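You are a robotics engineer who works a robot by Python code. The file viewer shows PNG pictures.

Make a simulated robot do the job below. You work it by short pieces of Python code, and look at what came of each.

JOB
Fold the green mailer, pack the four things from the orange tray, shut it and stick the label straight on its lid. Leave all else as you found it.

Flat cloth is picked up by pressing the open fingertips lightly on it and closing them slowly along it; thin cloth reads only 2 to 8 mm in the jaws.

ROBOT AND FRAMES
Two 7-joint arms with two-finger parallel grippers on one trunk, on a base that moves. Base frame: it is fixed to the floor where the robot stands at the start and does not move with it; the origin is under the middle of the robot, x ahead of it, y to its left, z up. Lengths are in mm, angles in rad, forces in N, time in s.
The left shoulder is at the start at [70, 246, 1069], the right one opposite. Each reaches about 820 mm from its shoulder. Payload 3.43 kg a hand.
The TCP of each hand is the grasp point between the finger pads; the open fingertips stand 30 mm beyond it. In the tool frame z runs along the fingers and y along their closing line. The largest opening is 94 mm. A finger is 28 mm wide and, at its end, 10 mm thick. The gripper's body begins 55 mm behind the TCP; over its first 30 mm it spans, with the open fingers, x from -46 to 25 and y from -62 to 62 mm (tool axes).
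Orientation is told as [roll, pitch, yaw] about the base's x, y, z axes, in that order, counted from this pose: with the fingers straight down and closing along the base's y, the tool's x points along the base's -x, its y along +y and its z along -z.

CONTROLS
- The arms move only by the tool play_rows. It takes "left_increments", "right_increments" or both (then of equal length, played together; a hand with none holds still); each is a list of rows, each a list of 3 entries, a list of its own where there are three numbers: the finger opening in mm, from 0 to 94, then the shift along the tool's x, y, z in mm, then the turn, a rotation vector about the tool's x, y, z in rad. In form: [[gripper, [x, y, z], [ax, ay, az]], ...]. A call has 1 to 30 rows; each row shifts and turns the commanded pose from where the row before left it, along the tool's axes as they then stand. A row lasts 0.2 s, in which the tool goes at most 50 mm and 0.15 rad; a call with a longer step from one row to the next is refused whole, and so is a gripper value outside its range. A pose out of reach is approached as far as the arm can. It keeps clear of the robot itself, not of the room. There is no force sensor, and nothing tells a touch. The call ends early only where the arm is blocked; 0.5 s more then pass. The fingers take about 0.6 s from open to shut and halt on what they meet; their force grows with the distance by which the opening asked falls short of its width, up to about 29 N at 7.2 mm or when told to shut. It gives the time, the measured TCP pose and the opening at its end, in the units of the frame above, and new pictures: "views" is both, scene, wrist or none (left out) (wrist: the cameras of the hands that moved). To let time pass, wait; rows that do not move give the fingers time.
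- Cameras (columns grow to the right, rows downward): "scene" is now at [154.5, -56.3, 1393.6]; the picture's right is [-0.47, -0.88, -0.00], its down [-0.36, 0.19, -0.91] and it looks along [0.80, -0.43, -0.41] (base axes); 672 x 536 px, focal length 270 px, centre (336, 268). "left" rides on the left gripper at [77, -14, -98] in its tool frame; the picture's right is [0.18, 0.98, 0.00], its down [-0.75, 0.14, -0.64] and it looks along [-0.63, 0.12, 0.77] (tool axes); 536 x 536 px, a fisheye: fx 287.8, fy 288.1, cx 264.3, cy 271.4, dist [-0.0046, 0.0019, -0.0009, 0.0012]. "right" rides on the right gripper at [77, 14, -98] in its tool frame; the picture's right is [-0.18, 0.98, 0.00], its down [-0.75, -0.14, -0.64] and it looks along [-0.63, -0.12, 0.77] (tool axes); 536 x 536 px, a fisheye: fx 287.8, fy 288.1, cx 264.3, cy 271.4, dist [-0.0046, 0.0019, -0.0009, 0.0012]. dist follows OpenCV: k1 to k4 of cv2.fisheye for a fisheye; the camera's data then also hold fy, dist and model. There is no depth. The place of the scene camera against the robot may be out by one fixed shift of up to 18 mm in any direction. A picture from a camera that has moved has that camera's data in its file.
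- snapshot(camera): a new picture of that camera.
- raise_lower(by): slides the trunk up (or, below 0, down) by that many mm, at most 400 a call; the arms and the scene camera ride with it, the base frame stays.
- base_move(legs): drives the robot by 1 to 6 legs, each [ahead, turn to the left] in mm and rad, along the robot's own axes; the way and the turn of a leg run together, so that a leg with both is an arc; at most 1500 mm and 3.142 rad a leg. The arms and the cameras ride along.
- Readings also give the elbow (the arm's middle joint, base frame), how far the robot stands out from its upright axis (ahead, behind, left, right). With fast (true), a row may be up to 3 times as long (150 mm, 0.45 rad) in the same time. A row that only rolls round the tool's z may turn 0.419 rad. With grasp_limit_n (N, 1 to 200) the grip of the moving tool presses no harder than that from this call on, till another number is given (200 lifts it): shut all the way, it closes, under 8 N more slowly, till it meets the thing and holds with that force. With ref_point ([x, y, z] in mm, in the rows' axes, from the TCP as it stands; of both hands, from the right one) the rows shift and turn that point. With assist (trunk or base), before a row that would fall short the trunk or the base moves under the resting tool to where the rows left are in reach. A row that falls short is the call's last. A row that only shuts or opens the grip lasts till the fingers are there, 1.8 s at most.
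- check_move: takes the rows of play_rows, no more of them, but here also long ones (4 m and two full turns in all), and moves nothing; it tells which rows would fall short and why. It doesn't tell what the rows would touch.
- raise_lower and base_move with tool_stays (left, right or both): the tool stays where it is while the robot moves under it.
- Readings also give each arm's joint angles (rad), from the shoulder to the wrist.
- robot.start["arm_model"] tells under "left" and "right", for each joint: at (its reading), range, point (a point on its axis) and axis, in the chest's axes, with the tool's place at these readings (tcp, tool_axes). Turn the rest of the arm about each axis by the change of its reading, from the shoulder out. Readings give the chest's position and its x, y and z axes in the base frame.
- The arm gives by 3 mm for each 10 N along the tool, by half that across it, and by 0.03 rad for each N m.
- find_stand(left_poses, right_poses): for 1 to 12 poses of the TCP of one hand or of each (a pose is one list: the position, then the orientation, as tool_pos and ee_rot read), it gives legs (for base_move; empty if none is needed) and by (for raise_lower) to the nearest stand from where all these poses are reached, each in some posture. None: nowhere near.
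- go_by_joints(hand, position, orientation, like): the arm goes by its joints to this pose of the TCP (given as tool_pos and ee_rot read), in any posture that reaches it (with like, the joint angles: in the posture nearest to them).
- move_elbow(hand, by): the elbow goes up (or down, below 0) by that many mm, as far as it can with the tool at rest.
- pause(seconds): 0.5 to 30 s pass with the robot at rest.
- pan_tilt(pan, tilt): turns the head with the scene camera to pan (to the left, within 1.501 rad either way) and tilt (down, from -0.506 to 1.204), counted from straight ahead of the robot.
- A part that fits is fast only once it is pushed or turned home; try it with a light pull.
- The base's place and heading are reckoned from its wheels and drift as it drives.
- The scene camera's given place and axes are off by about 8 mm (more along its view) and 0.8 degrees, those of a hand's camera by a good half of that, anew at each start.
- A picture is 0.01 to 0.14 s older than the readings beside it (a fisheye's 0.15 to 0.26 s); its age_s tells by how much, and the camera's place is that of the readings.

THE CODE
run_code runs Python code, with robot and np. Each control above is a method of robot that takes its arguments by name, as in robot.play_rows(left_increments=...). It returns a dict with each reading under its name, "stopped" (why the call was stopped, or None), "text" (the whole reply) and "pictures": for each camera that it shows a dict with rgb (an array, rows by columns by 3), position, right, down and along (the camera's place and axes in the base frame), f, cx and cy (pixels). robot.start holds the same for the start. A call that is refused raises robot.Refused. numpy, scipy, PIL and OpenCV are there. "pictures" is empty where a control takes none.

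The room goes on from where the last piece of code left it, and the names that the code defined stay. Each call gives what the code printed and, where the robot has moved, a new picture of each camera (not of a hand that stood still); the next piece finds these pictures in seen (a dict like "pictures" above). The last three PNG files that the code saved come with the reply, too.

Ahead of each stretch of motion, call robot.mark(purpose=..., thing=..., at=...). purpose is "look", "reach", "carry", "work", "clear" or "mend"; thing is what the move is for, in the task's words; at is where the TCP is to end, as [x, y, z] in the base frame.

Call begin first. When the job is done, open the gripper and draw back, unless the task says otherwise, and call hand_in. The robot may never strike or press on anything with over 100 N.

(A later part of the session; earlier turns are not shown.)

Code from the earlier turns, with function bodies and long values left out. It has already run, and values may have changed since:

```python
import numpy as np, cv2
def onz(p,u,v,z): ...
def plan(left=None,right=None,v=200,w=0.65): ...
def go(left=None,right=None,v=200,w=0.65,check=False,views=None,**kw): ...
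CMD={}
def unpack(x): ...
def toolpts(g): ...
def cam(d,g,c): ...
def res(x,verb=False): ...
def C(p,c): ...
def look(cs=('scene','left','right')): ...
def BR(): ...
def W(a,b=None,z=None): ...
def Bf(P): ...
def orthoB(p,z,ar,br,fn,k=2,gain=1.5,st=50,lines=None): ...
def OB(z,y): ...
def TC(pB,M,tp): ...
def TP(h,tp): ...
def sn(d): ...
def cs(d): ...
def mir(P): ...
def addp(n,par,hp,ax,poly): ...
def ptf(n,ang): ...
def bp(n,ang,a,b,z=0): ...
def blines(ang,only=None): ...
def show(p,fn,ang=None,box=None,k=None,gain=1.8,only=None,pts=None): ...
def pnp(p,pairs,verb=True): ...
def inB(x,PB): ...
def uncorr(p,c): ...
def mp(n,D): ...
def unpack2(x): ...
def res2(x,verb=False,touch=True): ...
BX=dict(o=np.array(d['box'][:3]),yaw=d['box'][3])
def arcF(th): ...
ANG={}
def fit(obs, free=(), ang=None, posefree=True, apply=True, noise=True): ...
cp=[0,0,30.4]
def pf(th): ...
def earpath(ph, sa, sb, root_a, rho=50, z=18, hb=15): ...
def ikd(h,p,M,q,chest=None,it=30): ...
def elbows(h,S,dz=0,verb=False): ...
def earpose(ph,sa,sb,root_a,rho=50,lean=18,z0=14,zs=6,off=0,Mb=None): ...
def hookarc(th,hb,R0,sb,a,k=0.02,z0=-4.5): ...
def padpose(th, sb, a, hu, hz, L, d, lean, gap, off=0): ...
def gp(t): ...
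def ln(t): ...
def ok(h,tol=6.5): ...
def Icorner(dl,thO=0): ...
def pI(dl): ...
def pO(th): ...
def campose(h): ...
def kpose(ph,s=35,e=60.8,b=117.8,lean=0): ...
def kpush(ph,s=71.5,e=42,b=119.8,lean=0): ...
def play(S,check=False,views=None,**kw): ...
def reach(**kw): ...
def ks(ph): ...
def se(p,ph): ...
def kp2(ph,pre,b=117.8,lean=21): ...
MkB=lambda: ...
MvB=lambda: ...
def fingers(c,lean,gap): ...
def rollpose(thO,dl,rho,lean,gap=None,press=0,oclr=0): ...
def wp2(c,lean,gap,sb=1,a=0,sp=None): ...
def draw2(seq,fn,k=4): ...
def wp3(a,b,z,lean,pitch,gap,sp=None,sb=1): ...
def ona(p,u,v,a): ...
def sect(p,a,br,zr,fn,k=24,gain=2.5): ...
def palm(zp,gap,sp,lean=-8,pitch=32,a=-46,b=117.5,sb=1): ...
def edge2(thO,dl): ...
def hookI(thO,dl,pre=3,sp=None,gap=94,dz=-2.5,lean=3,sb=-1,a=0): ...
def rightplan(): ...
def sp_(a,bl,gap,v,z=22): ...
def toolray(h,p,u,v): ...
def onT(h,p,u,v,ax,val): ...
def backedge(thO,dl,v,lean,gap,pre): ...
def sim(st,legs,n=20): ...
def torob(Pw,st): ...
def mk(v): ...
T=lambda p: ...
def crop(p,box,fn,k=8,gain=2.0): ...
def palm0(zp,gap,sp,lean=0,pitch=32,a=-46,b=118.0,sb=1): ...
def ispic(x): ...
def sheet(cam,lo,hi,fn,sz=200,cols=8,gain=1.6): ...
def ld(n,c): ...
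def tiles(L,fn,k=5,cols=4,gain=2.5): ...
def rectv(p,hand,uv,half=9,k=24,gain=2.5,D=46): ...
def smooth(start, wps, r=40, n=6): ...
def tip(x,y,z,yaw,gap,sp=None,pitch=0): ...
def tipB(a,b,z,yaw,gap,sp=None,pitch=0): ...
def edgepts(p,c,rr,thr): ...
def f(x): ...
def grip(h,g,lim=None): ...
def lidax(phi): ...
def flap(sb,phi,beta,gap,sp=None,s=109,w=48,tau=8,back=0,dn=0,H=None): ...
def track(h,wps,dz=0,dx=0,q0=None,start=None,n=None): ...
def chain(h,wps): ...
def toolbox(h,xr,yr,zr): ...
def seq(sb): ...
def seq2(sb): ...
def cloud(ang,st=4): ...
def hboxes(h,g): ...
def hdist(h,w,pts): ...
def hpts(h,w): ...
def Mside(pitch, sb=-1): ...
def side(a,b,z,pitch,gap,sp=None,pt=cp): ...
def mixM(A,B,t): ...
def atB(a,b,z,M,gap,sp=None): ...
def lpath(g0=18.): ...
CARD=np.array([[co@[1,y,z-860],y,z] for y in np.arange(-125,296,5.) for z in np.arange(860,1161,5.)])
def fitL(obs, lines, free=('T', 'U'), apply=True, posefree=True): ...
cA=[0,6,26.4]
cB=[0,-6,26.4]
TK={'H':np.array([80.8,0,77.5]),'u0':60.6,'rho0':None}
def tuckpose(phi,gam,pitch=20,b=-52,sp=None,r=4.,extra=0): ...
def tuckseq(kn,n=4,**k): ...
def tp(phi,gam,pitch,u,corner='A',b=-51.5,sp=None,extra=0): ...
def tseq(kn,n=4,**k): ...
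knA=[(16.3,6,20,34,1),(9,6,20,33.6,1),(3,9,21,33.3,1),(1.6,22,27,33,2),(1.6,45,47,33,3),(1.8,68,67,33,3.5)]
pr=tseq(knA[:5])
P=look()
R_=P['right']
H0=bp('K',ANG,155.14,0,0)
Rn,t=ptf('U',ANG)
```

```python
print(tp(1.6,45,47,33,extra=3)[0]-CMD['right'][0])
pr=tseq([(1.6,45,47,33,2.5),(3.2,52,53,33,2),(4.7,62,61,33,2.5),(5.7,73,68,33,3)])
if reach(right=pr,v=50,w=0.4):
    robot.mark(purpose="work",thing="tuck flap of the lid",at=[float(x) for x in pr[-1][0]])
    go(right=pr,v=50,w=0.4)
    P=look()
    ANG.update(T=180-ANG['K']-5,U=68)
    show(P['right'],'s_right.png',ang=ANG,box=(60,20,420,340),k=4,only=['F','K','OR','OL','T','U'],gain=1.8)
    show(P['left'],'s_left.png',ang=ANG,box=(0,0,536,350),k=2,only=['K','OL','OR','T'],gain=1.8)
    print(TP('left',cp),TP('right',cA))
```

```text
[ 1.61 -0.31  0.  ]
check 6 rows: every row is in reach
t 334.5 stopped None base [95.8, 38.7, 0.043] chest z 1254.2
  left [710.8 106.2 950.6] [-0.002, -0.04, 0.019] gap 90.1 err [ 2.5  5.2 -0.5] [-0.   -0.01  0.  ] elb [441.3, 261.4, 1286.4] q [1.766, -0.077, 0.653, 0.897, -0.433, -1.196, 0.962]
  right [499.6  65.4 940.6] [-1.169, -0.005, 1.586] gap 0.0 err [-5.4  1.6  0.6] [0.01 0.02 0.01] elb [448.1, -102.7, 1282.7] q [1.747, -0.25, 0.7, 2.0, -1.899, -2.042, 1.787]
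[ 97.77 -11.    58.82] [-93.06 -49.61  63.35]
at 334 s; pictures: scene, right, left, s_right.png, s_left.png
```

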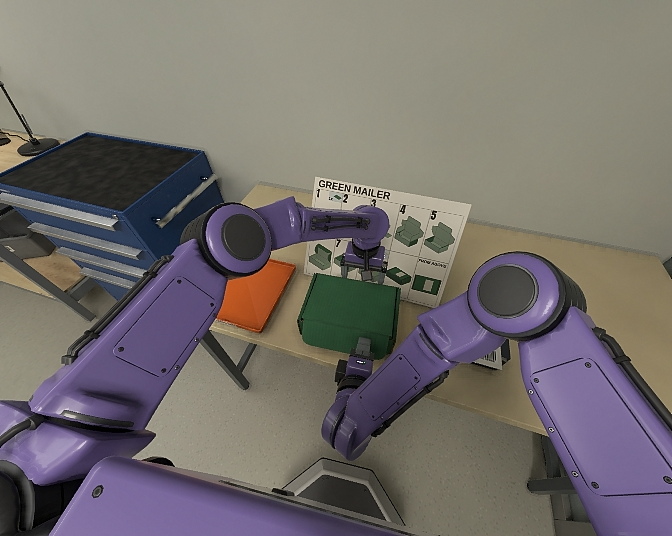

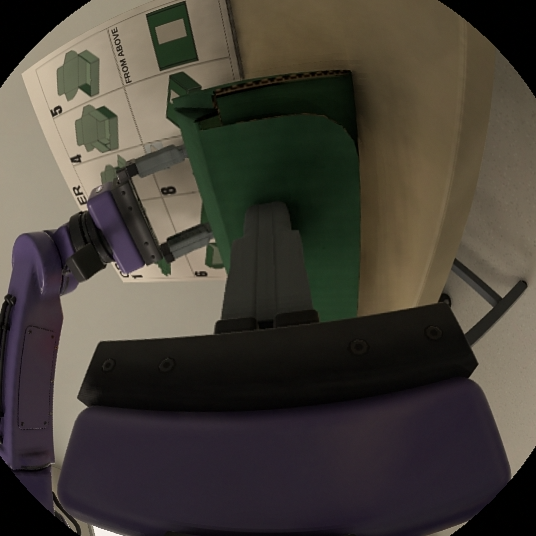

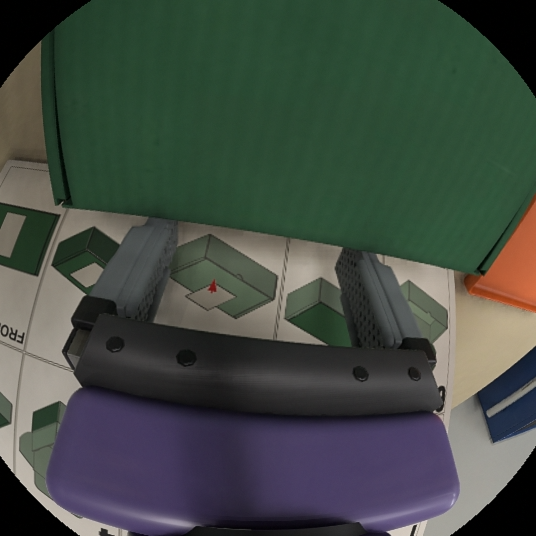

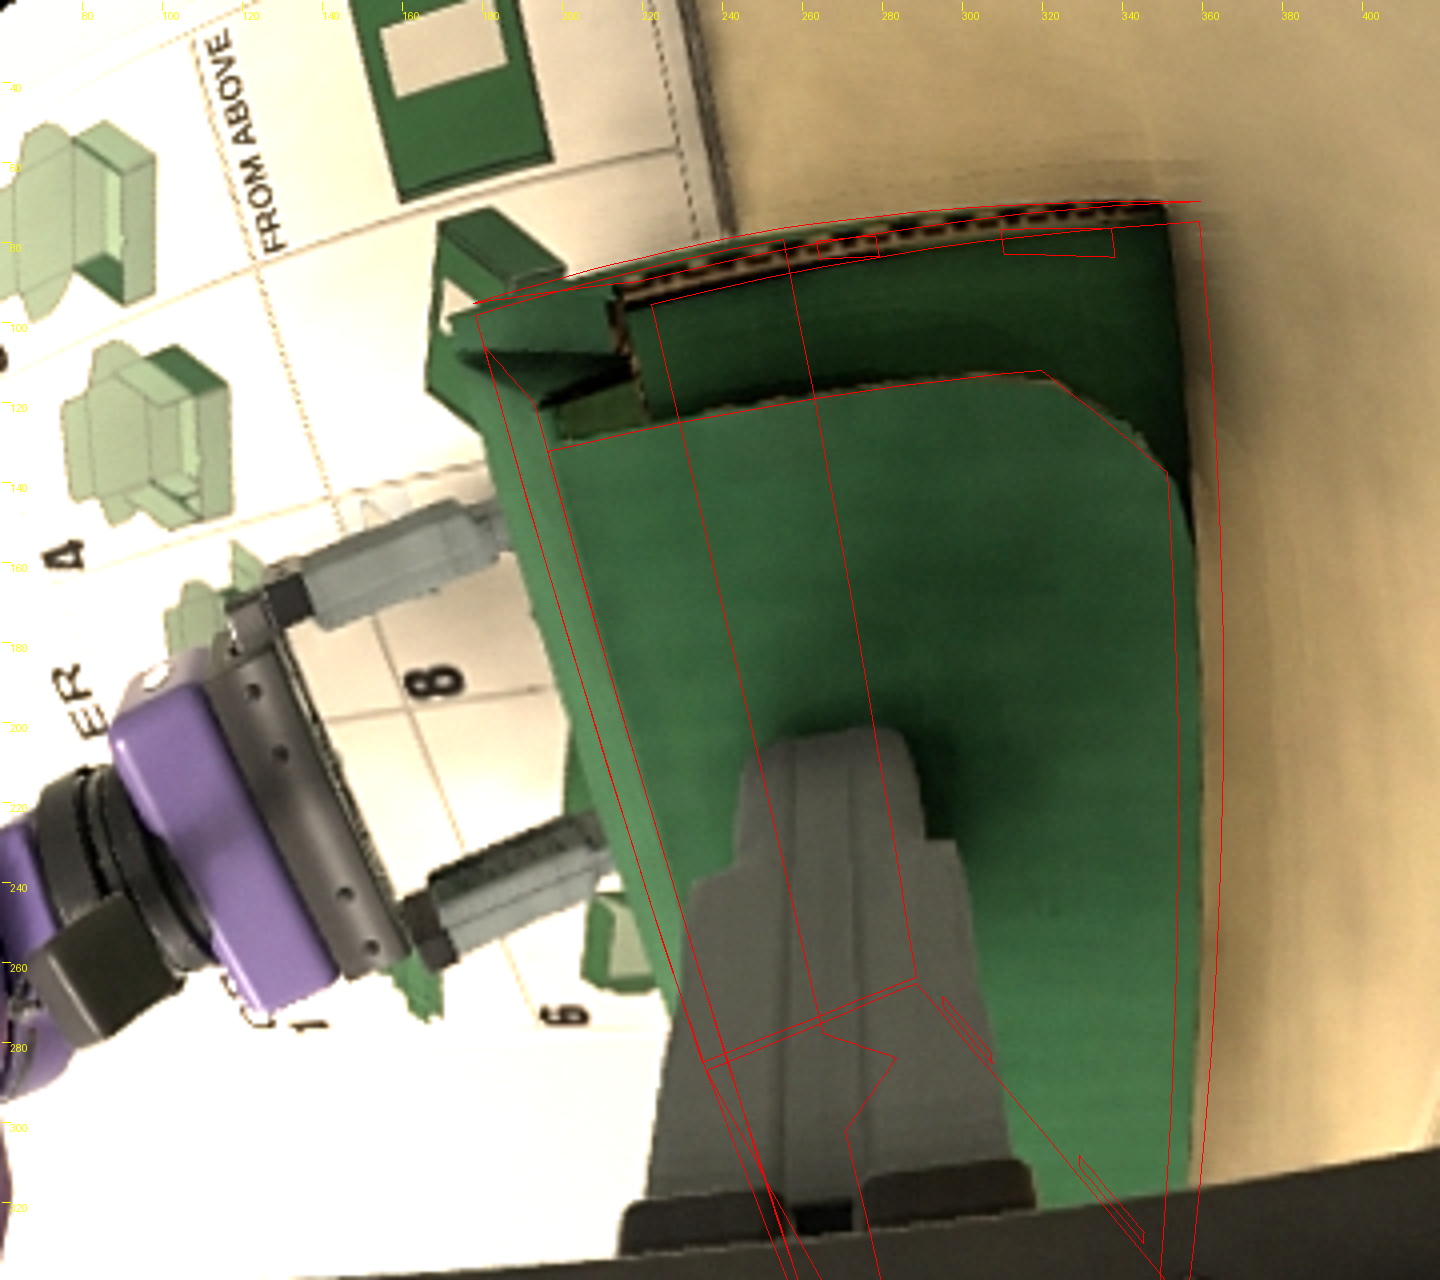

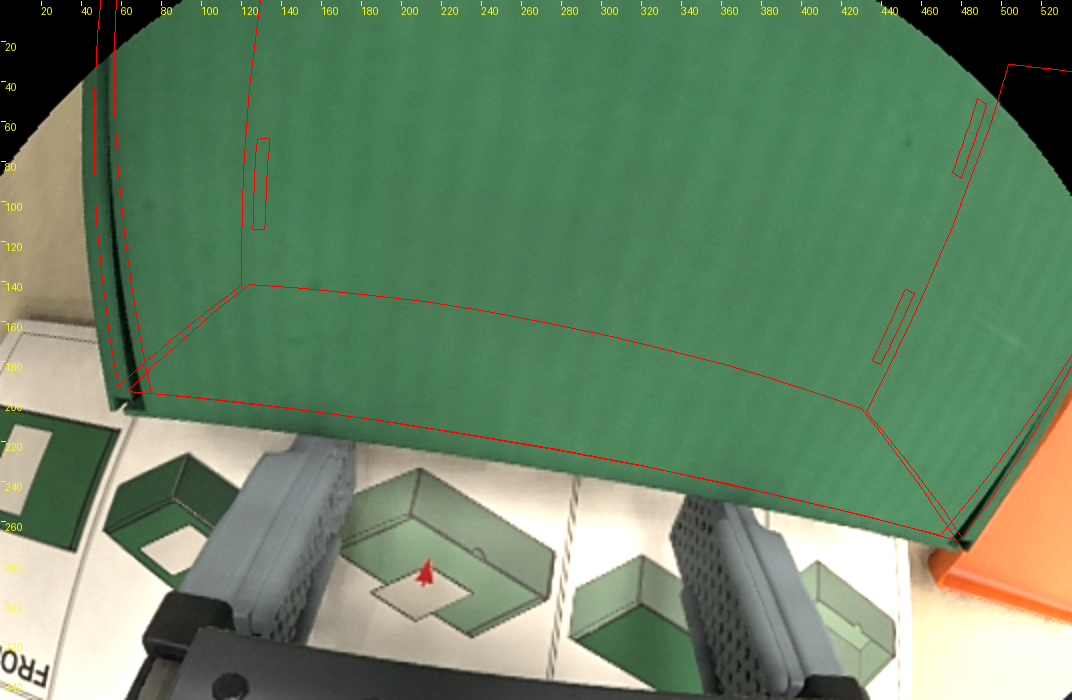

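```python
R_=P['right']
fitL([(R_,'OR',-78,-198.6,-1.3,214,89.5),(R_,'B',-77.6,-121.3,-1.3,350.5,70),(R_,'T',307.3,-110.4,0,195.5,121.5),(R_,'U',307.3,-104.4,-1.3,197,129)],
     [(R_,'U',375.9,-1.3,359.7,220),(R_,'U',375.9,-1.3,358.5,280),(R_,'U',375.9,-1.3,359.3,180),
      (R_,'F',-153.5,0,216.5,108),(R_,'F',-153.5,0,220.5,122)],free=('T','U','F'),apply=True)
print(BX,'phi',180-ANG['K']-ANG['T'])
H0=bp('K',ANG,155.14,0,0); print('H',H0,'Uhinge',bp('T',ANG,307.3,0,0),'tip',bp('U',ANG,375.9,0,0),'Ftop',bp('F',ANG,-153.5,0,0))
Rn,t=ptf('U',ANG)
for c_ in(cA,cB): q=TP('right',c_); print(q,'in U',Rn.T@(q-t)-[307.3,0,0])
print('left edge',TP('left',[13.5,50,10]),TP('left',[13.5,-50,10]), 'cmd',Bf(CMD['left'][0]+CMD['left'][1]@[13.5,0,10]))
print('right cmd cA',Bf(CMD['right'][0]+CMD['right'][1]@cA))
```

```text
res [ 0.3 -1.1  1.2  0.3  0.9 -2.3  1.5  2.3 -1.3  2.4 -3.6  1.1  0.9] shift [-2.6  6.4  0. ] yaw 4.85 {'T': 87.1, 'U': 57.6, 'F': 103.0}
{'o': array([611.48, 122.69, 861.4 ]), 'yaw': np.float64(0.09374542542587211)} phi 4.00622680542871
H [79.1   0.   77.55] Uhinge [-72.68   0.    88.19] tip [-113.37    0.     32.95] Ftop [-60.5    0.    73.98]
[-94.86 -48.21  63.35] in U [ 33.15 -48.21  -3.13]
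[-90.19 -48.64  74.4 ] in U [ 21.48 -48.64  -5.91]
left edge [88.03 25.1  78.57] [ 80.55 -74.62  78.77] cmd [ 81.28 -29.61  79.22]
right cmd cA [-89.38 -50.57  63.1 ]
at 334 s; pictures: none, as the robot has not moved
```

```python
BX['o']=np.array([618.0,116.3,861.4]); BX['yaw']=0.009; ANG.update(F=91.3,K=90,T=85,U=68)
print(Bf(onz(R_,350.5,70,860.1)).round(1),'<- front right foot; model',bp('B',ANG,-78.9,-122.6,-1.3))
fitL([(R_,'T',307.3,-110.4,0,195.5,121.5),(R_,'U',307.3,-104.4,-1.3,197,129)],
     [(R_,'U',375.9,-1.3,359.7,220),(R_,'U',375.9,-1.3,358.5,280),(R_,'U',375.9,-1.3,359.3,180)],free=('T','U'),apply=True,posefree=False)
print(BX,'phi',180-ANG['K']-ANG['T'])
print('Uhinge',bp('T',ANG,307.3,0,0),'tip',bp('U',ANG,375.9,0,0))
Rn,t=ptf('U',ANG)
for c_ in(cA,cB): q=TP('right',c_); print(q,'in U',Rn.T@(q-t)-[307.3,0,0])
print('left edge',TP('left',[13.5,50,10]),TP('left',[13.5,-50,10]), 'cmd',Bf(CMD['left'][0]+CMD['left'][1]@[13.5,0,10]))
print('right cmd cA',Bf(CMD['right'][0]+CMD['right'][1]@cA))
show(P['scene'],'s_scene.png',ang=ANG,box=(280,250,420,380),k=8,gain=1.6,only=['B','F','K','OR','OL','T','U'])
```

```text
[ -72.5 -121.1   -1.3] <- front right foot; model [ -78.9 -122.6   -1.3]
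res [ 1.7 -2.9  2.1  2.3 -1.1 -2.1 -1. ] shift [-0.9 -0.1  0. ] yaw -0.01 {'T': 85.8, 'U': 56.0}
{'o': array([617.12, 116.15, 861.4 ]), 'yaw': np.float64(0.008798871010868905)} phi 4.158409984223837
Uhinge [-74.19   0.    88.6 ] tip [-116.53    0.     34.63]
[-96.01 -49.5   63.35] in U [ 33.34 -49.5   -1.59]
[-91.32 -49.52  74.4 ] in U [ 21.75 -49.52  -4.71]
left edge [79.99 39.07 78.57] [ 81.   -60.93  78.77] cmd [ 77.92 -16.02  79.22]
right cmd cA [-90.35 -51.38  63.1 ]
at 334 s; pictures: s_scene.png
```

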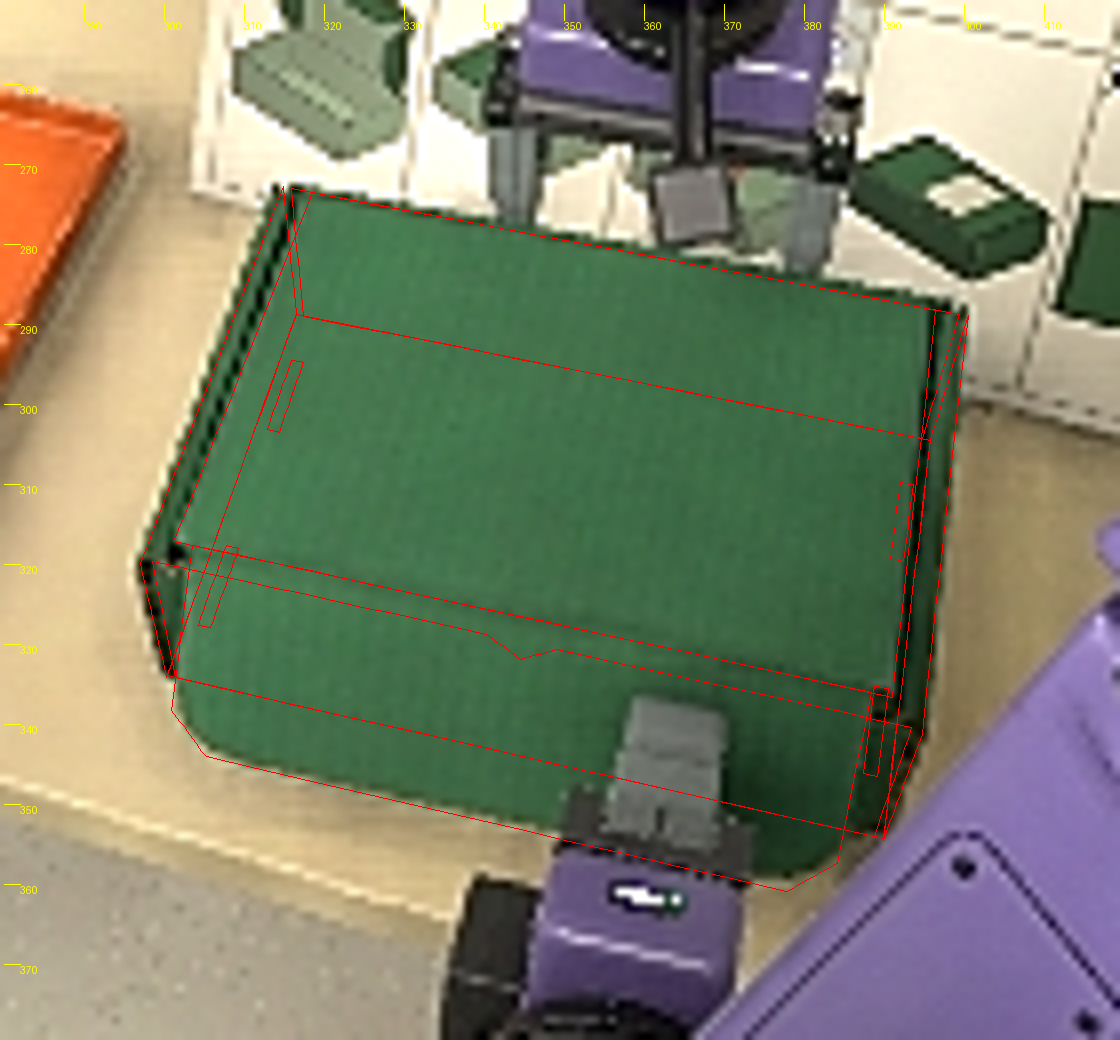

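```python
TK['H']=np.array([78.0,0,80.0])
print(tp(3.2,61.2,68,30.5,extra=4.9)[0]-CMD['right'][0])
knB=[(3.2,61.2,68,30.5,4.9),(6.2,68.5,69,31.3,4.3),(10,77,71,31.8,4),(15.2,84.2,73,32,4),(22,91,74,32,4.3),(28.7,98.5,75,32,4.8)]
knC=[(28.7,98.5,75,32,4.8),(29.2,104,78,32.3,5.2),(28.2,108.5,81,32.6,5.6),(24,107,82,33,5.4),(17,100,82,33,4.5)]
pr=tseq(knB)
print(reach(right=pr+tseq(knC),v=50,w=0.4))
if reach(right=pr,v=55,w=0.4):
    robot.mark(purpose="work",thing="tuck flap of the lid",at=[float(x) for x in pr[-1][0]])
    go(right=pr,v=55,w=0.4)
    P=look()
    ANG.update(T=180-ANG['K']-29.5,U=98.5)
    show(P['right'],'s_right.png',ang=ANG,box=(100,20,480,340),k=4,only=['F','K','OR','OL','T','U'],gain=1.8)
    show(P['scene'],'s_scene.png',ang=ANG,box=(280,250,420,380),k=8,gain=1.6,only=['B','F','K','OR','OL','T','U'])
    print(TP('left',cp),TP('right',cA))
```

```text
[-0.2  -0.11 -0.2 ]
check 12 rows: every row is in reach
True
check 7 rows: every row is in reach
t 336.5 stopped None base [95.7, 38.7, 0.043] chest z 1254.1
  left [708.9 104.6 948.8] [0.0, -0.037, 0.019] gap 90.1 err [ 0.6  3.6 -2.3] [ 0. -0.  0.] elb [443.7, 257.3, 1286.9] q [1.763, -0.08, 0.651, 0.901, -0.435, -1.194, 0.963]
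  right [524.9  64.9 998.6] [-1.3, -0.006, 1.585] gap 0.0 err [-1.6  1.   1.3] [0.01 0.01 0.01] elb [452.9, -128.9, 1306.1] q [1.815, -0.155, 0.773, 2.056, -1.885, -2.192, 1.782]
[ 92.8  -12.35  57.02] [-68.84 -50.23 124.36]
at 337 s; pictures: scene, right, s_right.png, s_scene.png
```

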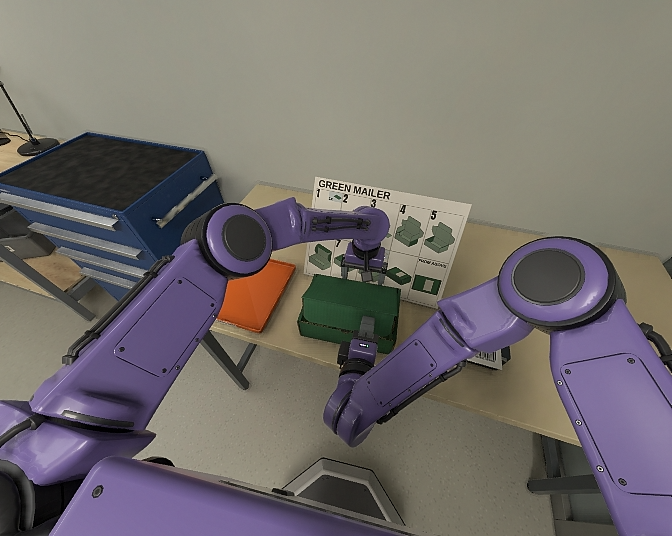

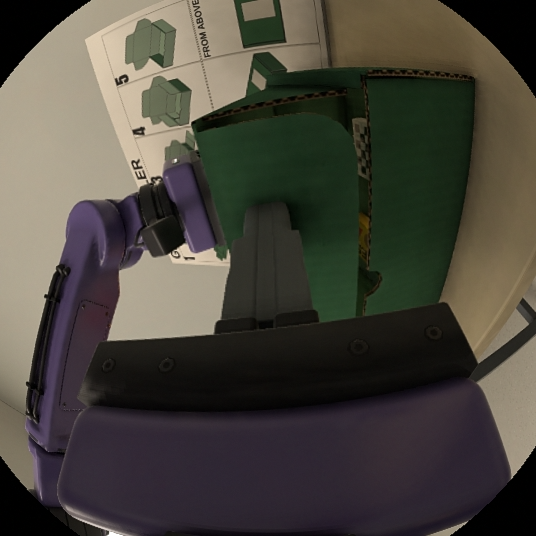

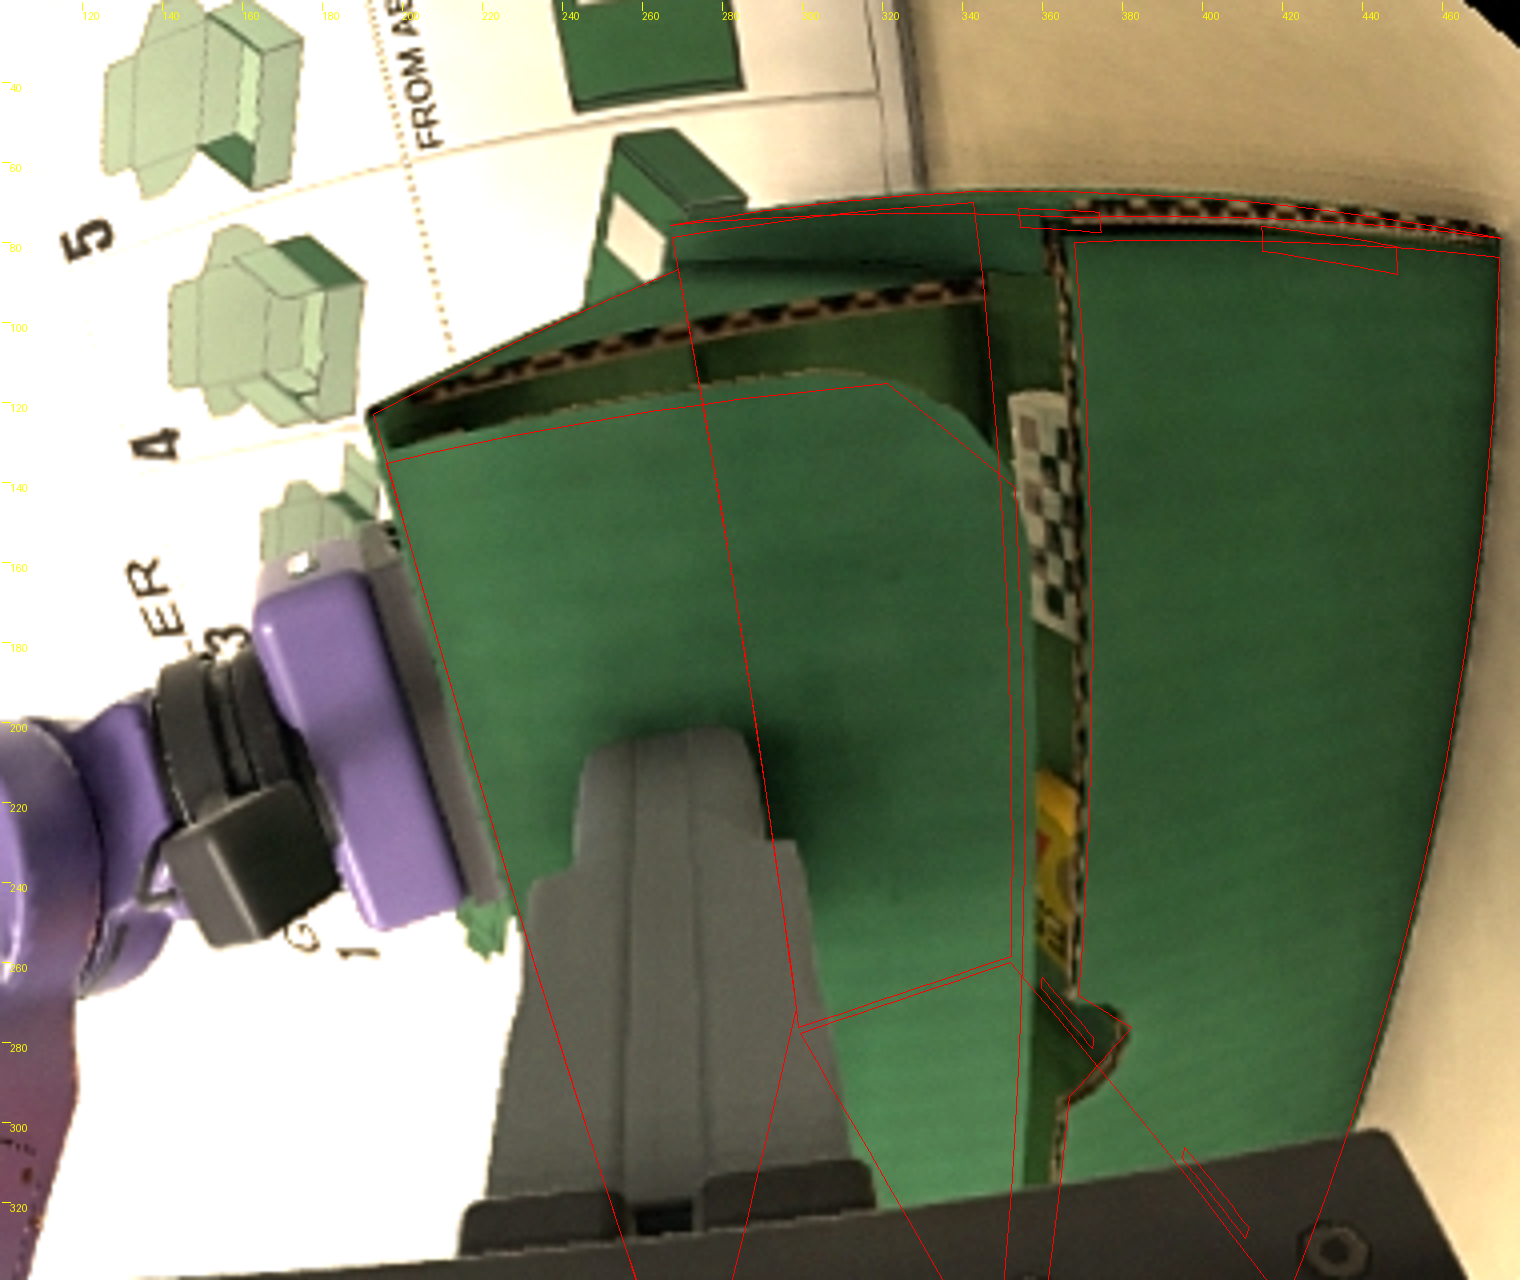

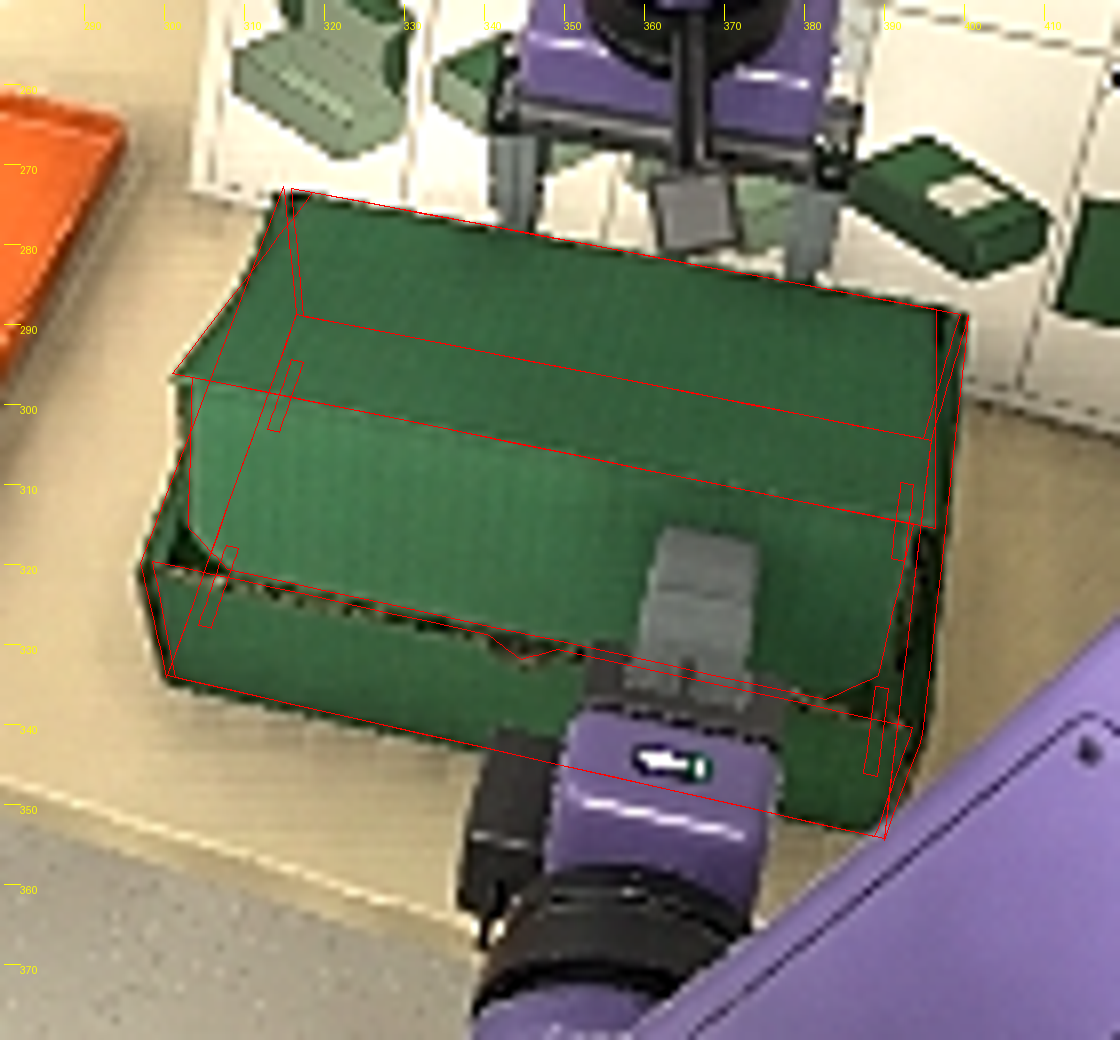

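```python
knC=[(28.7,98.5,75,32,4.8),(28.6,102.3,77,32.2,5.0),(27.3,104,79,32.4,5.2),(23.5,101.8,80,32.6,5.0),(18,97,80,33,4.6),(13.5,92.7,80,33.3,4.4)]
pr=tseq(knC)
if reach(right=pr,v=45,w=0.4):
    robot.mark(purpose="work",thing="tuck flap of the lid",at=[float(x) for x in pr[-1][0]])
    go(right=pr,v=45,w=0.4)
    P=look()
    ANG.update(T=180-ANG['K']-14,U=96,F=88.5)
    show(P['right'],'s_right.png',ang=ANG,box=(100,20,480,340),k=4,only=['F','K','OR','OL','T','U'],gain=1.8)
    show(P['scene'],'s_scene.png',box=(280,250,420,380),k=8,gain=1.6)
    print(TP('left',cp),TP('right',cA))
```

```text
check 7 rows: every row is in reach
t 338.3 stopped None base [95.7, 38.7, 0.043] chest z 1253.1
  left [708.5 104.5 949.3] [-0.001, -0.035, 0.015] gap 90.1 err [ 0.2  3.5 -1.8] [-0. -0. -0.] elb [444.1, 259.8, 1286.5] q [1.773, -0.077, 0.653, 0.908, -0.433, -1.199, 0.963]
  right [513.8  65.4 956.4] [-1.396, -0.006, 1.581] gap 0.0 err [-1.6  1.6  1.5] [0.01 0.   0.  ] elb [451.2, -112.8, 1244.5] q [1.63, -0.209, 0.693, 1.939, -1.869, -2.416, 1.951]
[ 92.34 -12.48  57.52] [-78.81 -49.74  84.5 ]
at 338 s; pictures: scene, right, s_right.png, s_scene.png
```

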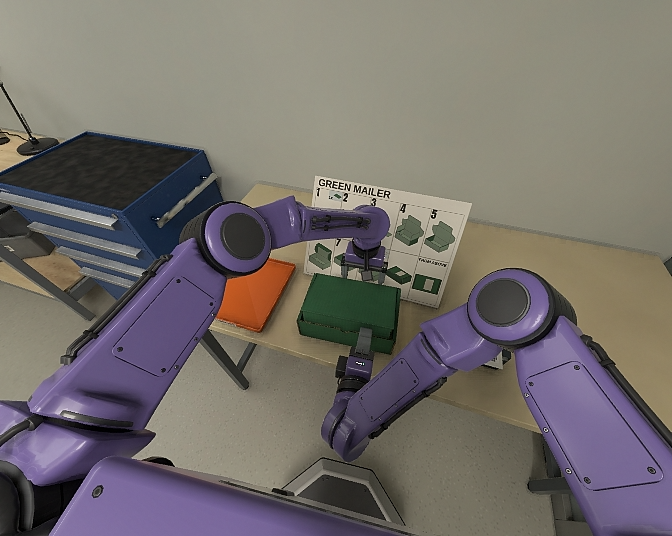

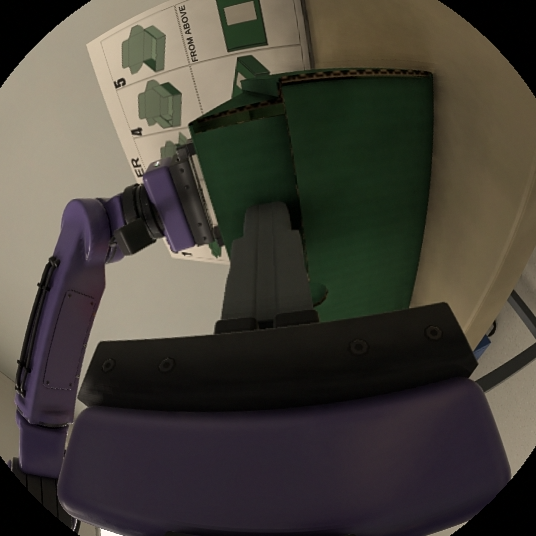

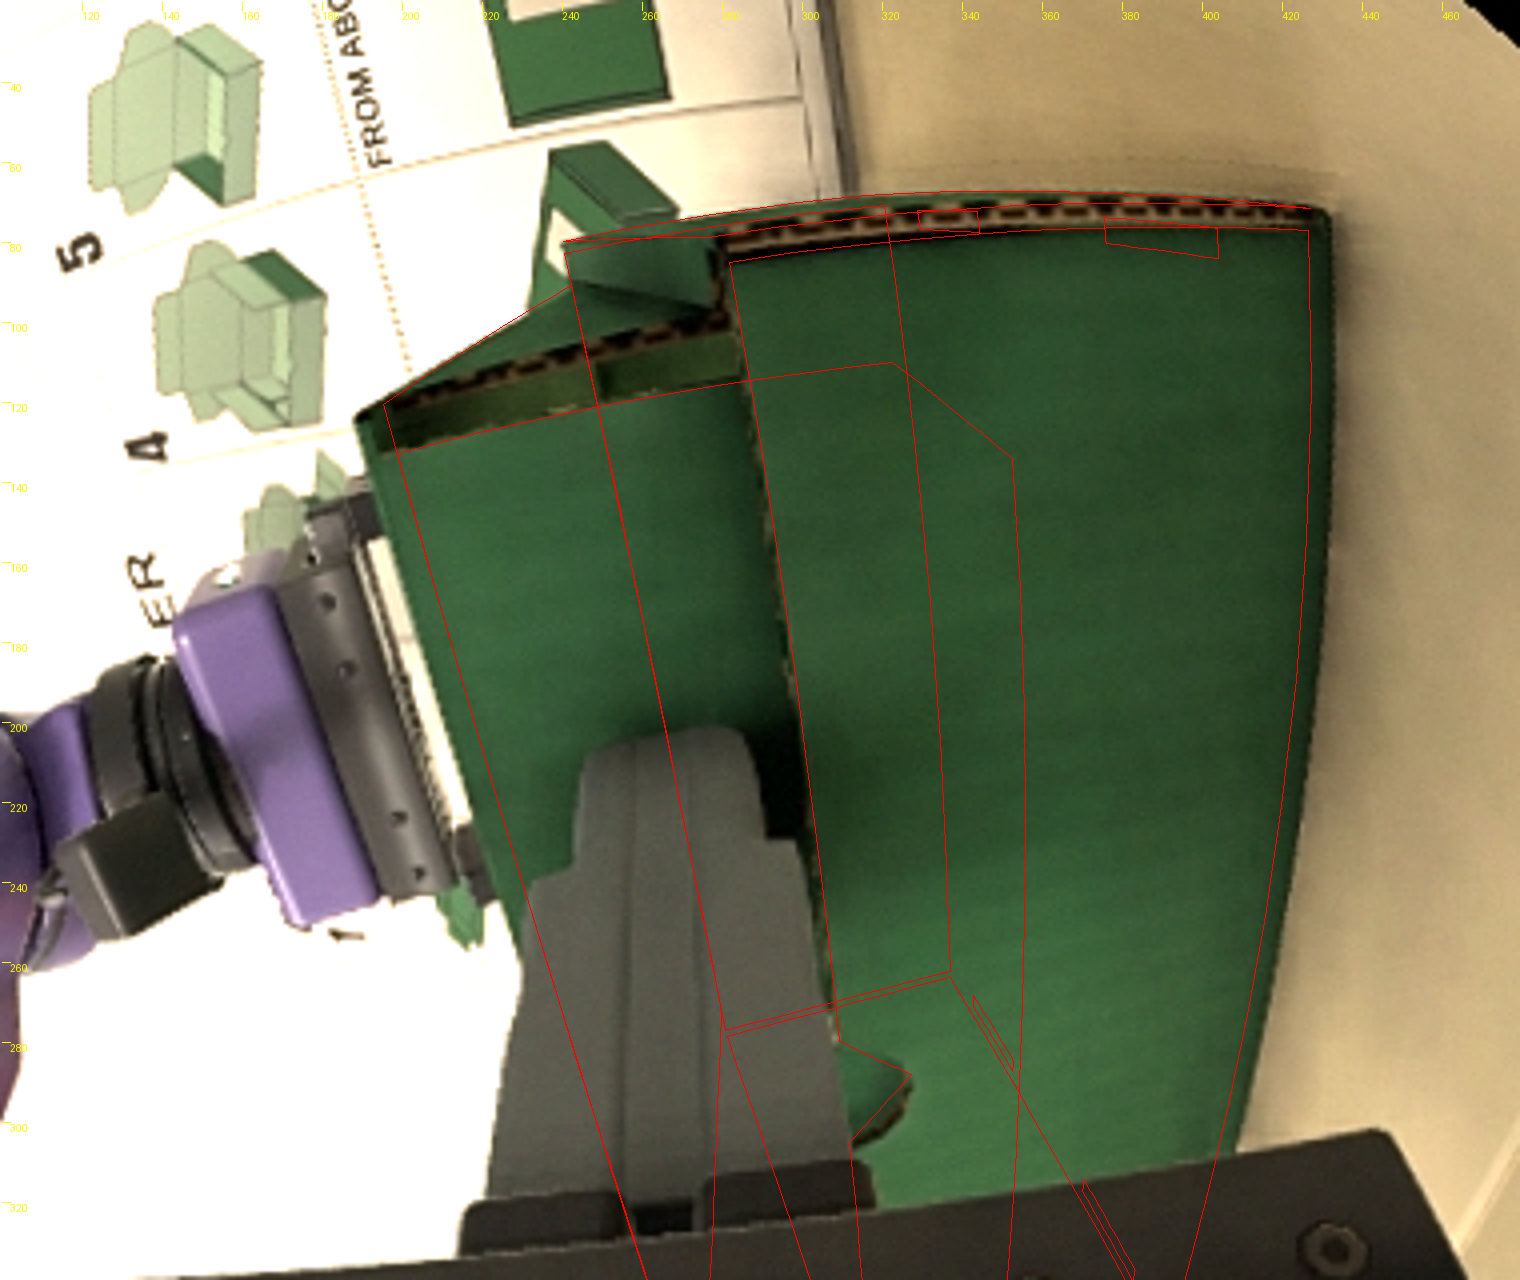

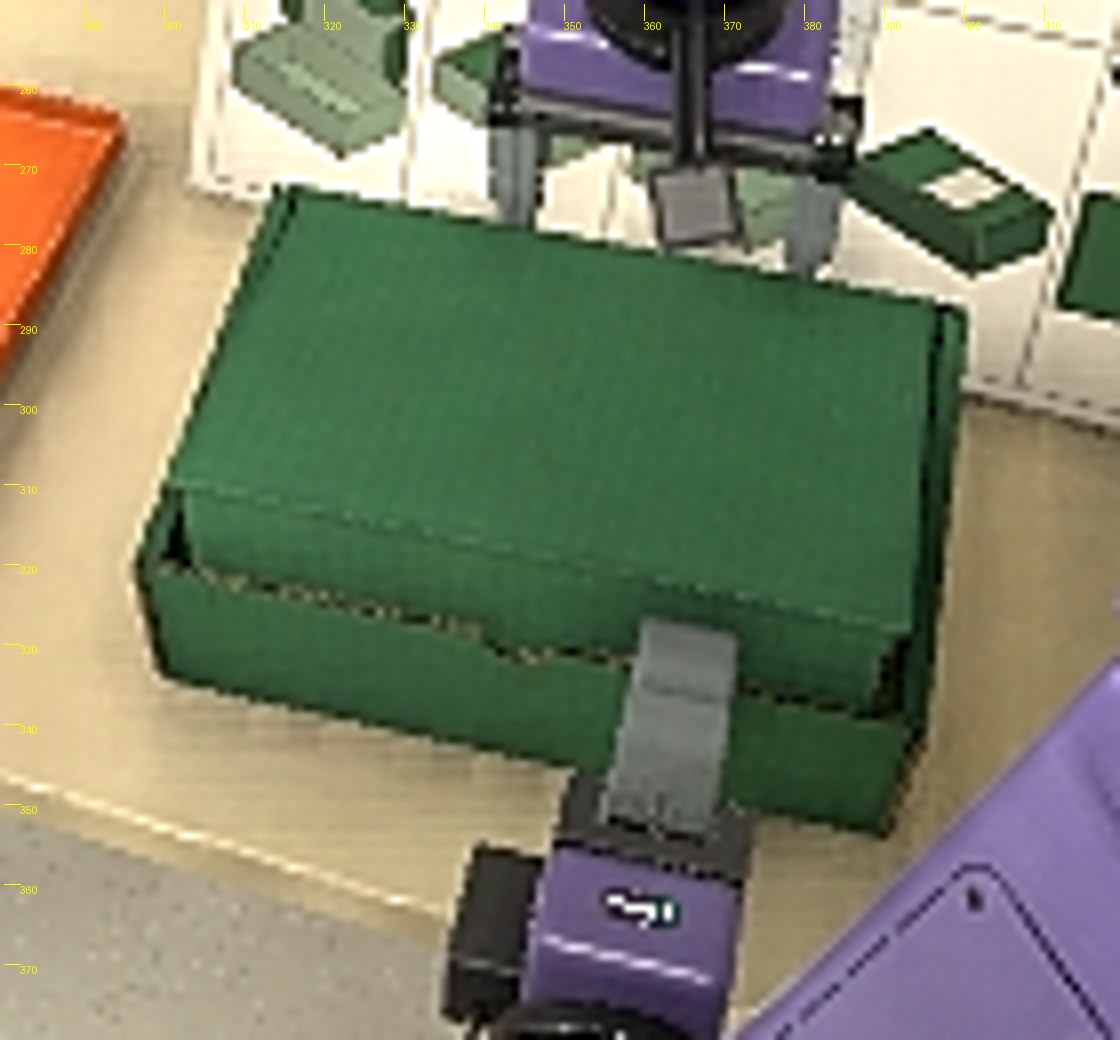

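```python
p0,M0,_=CMD['right']
def lp(phi,s,pitch,up=0,sp=None,b=-45):
    d,n=lidax(phi); c=np.array([77.6,0,77.5])+d*s-n*(5.3+up); return side(c[0],b,c[2],pitch,0,sp,pt=cA)
pr=smooth(CMD['right'],[(p0-M0[:,2]*17,M0,0.,70),side(-94,-49,136,68,0,pt=cA),lp(15.5,136,58,14),lp(15,136,56,0,70),lp(7,136,55,0,50),lp(-0.7,136,55,-2,35)],r=[7,12,8,0,0])
pL,ML,gL=CMD['left']
pl=smooth(CMD['left'],[(pL+BR()@[7,0,8],ML,gL,40),(pL+BR()@[8,0,60],ML,80.),tipB(48,-21,138,0,40,pitch=2)],r=[4,25])
ANG.update(T=75,U=95); C0=cloud(ANG)
S=plan(left=pl,right=pr,v=120)
for wl,w in zip(S['left'],S['right']): print(Bf(w[0]+w[1]@cA).round(0),hdist('right',w,C0),'|',Bf(wl[0]+wl[1]@cp).round(0),hdist('left',wl,C0),hdist('left',wl,CARD),hdist('left',wl,hpts('right',w)))
print(reach(left=pl,right=pr,v=120))
```

```text
[-84. -52.  84.] (3.4, 2) | [ 93. -16.  61.] (0.0, 0) (26.4, 2) (98.1, 7)
[-94. -51.  96.] (14.5, 2) | [ 96. -16.  64.] (2.7, 0) (25.8, 2) (100.3, 7)
[-94. -50. 117.] (18.0, 2) | [ 99. -16.  68.] (5.6, 0) (25.8, 2) (91.2, 7)
[-87. -48. 135.] (19.1, 0) | [ 99. -16.  80.] (6.9, 0) (31.2, 2) (82.3, 7)
[-65. -46. 134.] (11.2, 0) | [100. -16.  92.] (14.7, 0) (37.1, 2) (75.4, 7)
[-50. -45. 127.] (8.7, 0) | [ 99. -16. 104.] (25.2, 0) (44.0, 2) (71.1, 7)
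[-53. -45. 115.] (0.0, 0) | [ 94. -16. 115.] (34.7, 0) (53.4, 2) (68.9, 7)
[-55. -45. 105.] (0.0, 0) | [ 86. -17. 123.] (40.5, 0) (65.0, 2) (68.0, 7)
[-57. -45.  96.] (0.0, 0) | [ 76. -18. 128.] (43.0, 0) (76.9, 2) (67.6, 7)
[-58. -45.  89.] (0.0, 0) | [ 65. -19. 132.] (44.0, 0) (88.7, 2) (68.4, 7)
[-58. -45.  83.] (0.0, 0) | [ 54. -20. 136.] (45.0, 0) (100.5, 2) (71.2, 7)
[-58. -45.  79.] (0.0, 0) | [ 48. -21. 138.] (45.5, 0) (106.3, 2) (72.6, 7)
check 12 rows: every row is in reach
True
at 338 s; pictures: scene
```

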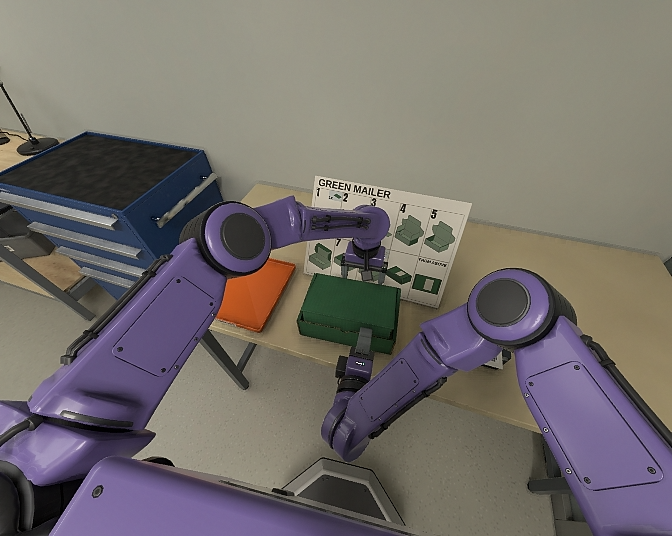

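```python
pr1=smooth(CMD['right'],[(p0-M0[:,2]*17,M0,0.,60),side(-94,-50,112,73,0,pt=cA)],r=7)
robot.mark(purpose="reach",thing="lid of the green mailer",at=[float(x) for x in pr[-1][0]])
go(right=pr1,v=100)
P=look()
show(P['right'],'s_right.png',ang=ANG,box=(100,20,480,340),k=4,only=['F','K','OR','OL','T','U'],gain=1.8)
```

```text
t 339.7 stopped None base [95.7, 38.7, 0.043] chest z 1247.2
  left [707.7 103.8 949.9] [-0.003, -0.031, 0.013] gap 90.2 err [-0.6  2.8 -1.2] [-0.  0. -0.] elb [443.1, 260.6, 1286.6] q [1.787, -0.072, 0.658, 0.92, -0.426, -1.206, 0.965]
  right [500.1  64.7 989.1] [-1.269, -0.003, 1.581] gap 0.0 err [ 0.  -0.4  2.2] [0.   0.01 0.  ] elb [458.4, -136.1, 1279.8] q [1.752, -0.122, 0.827, 2.103, -1.82, -2.32, 1.817]
at 340 s; pictures: scene, right, s_right.png
```

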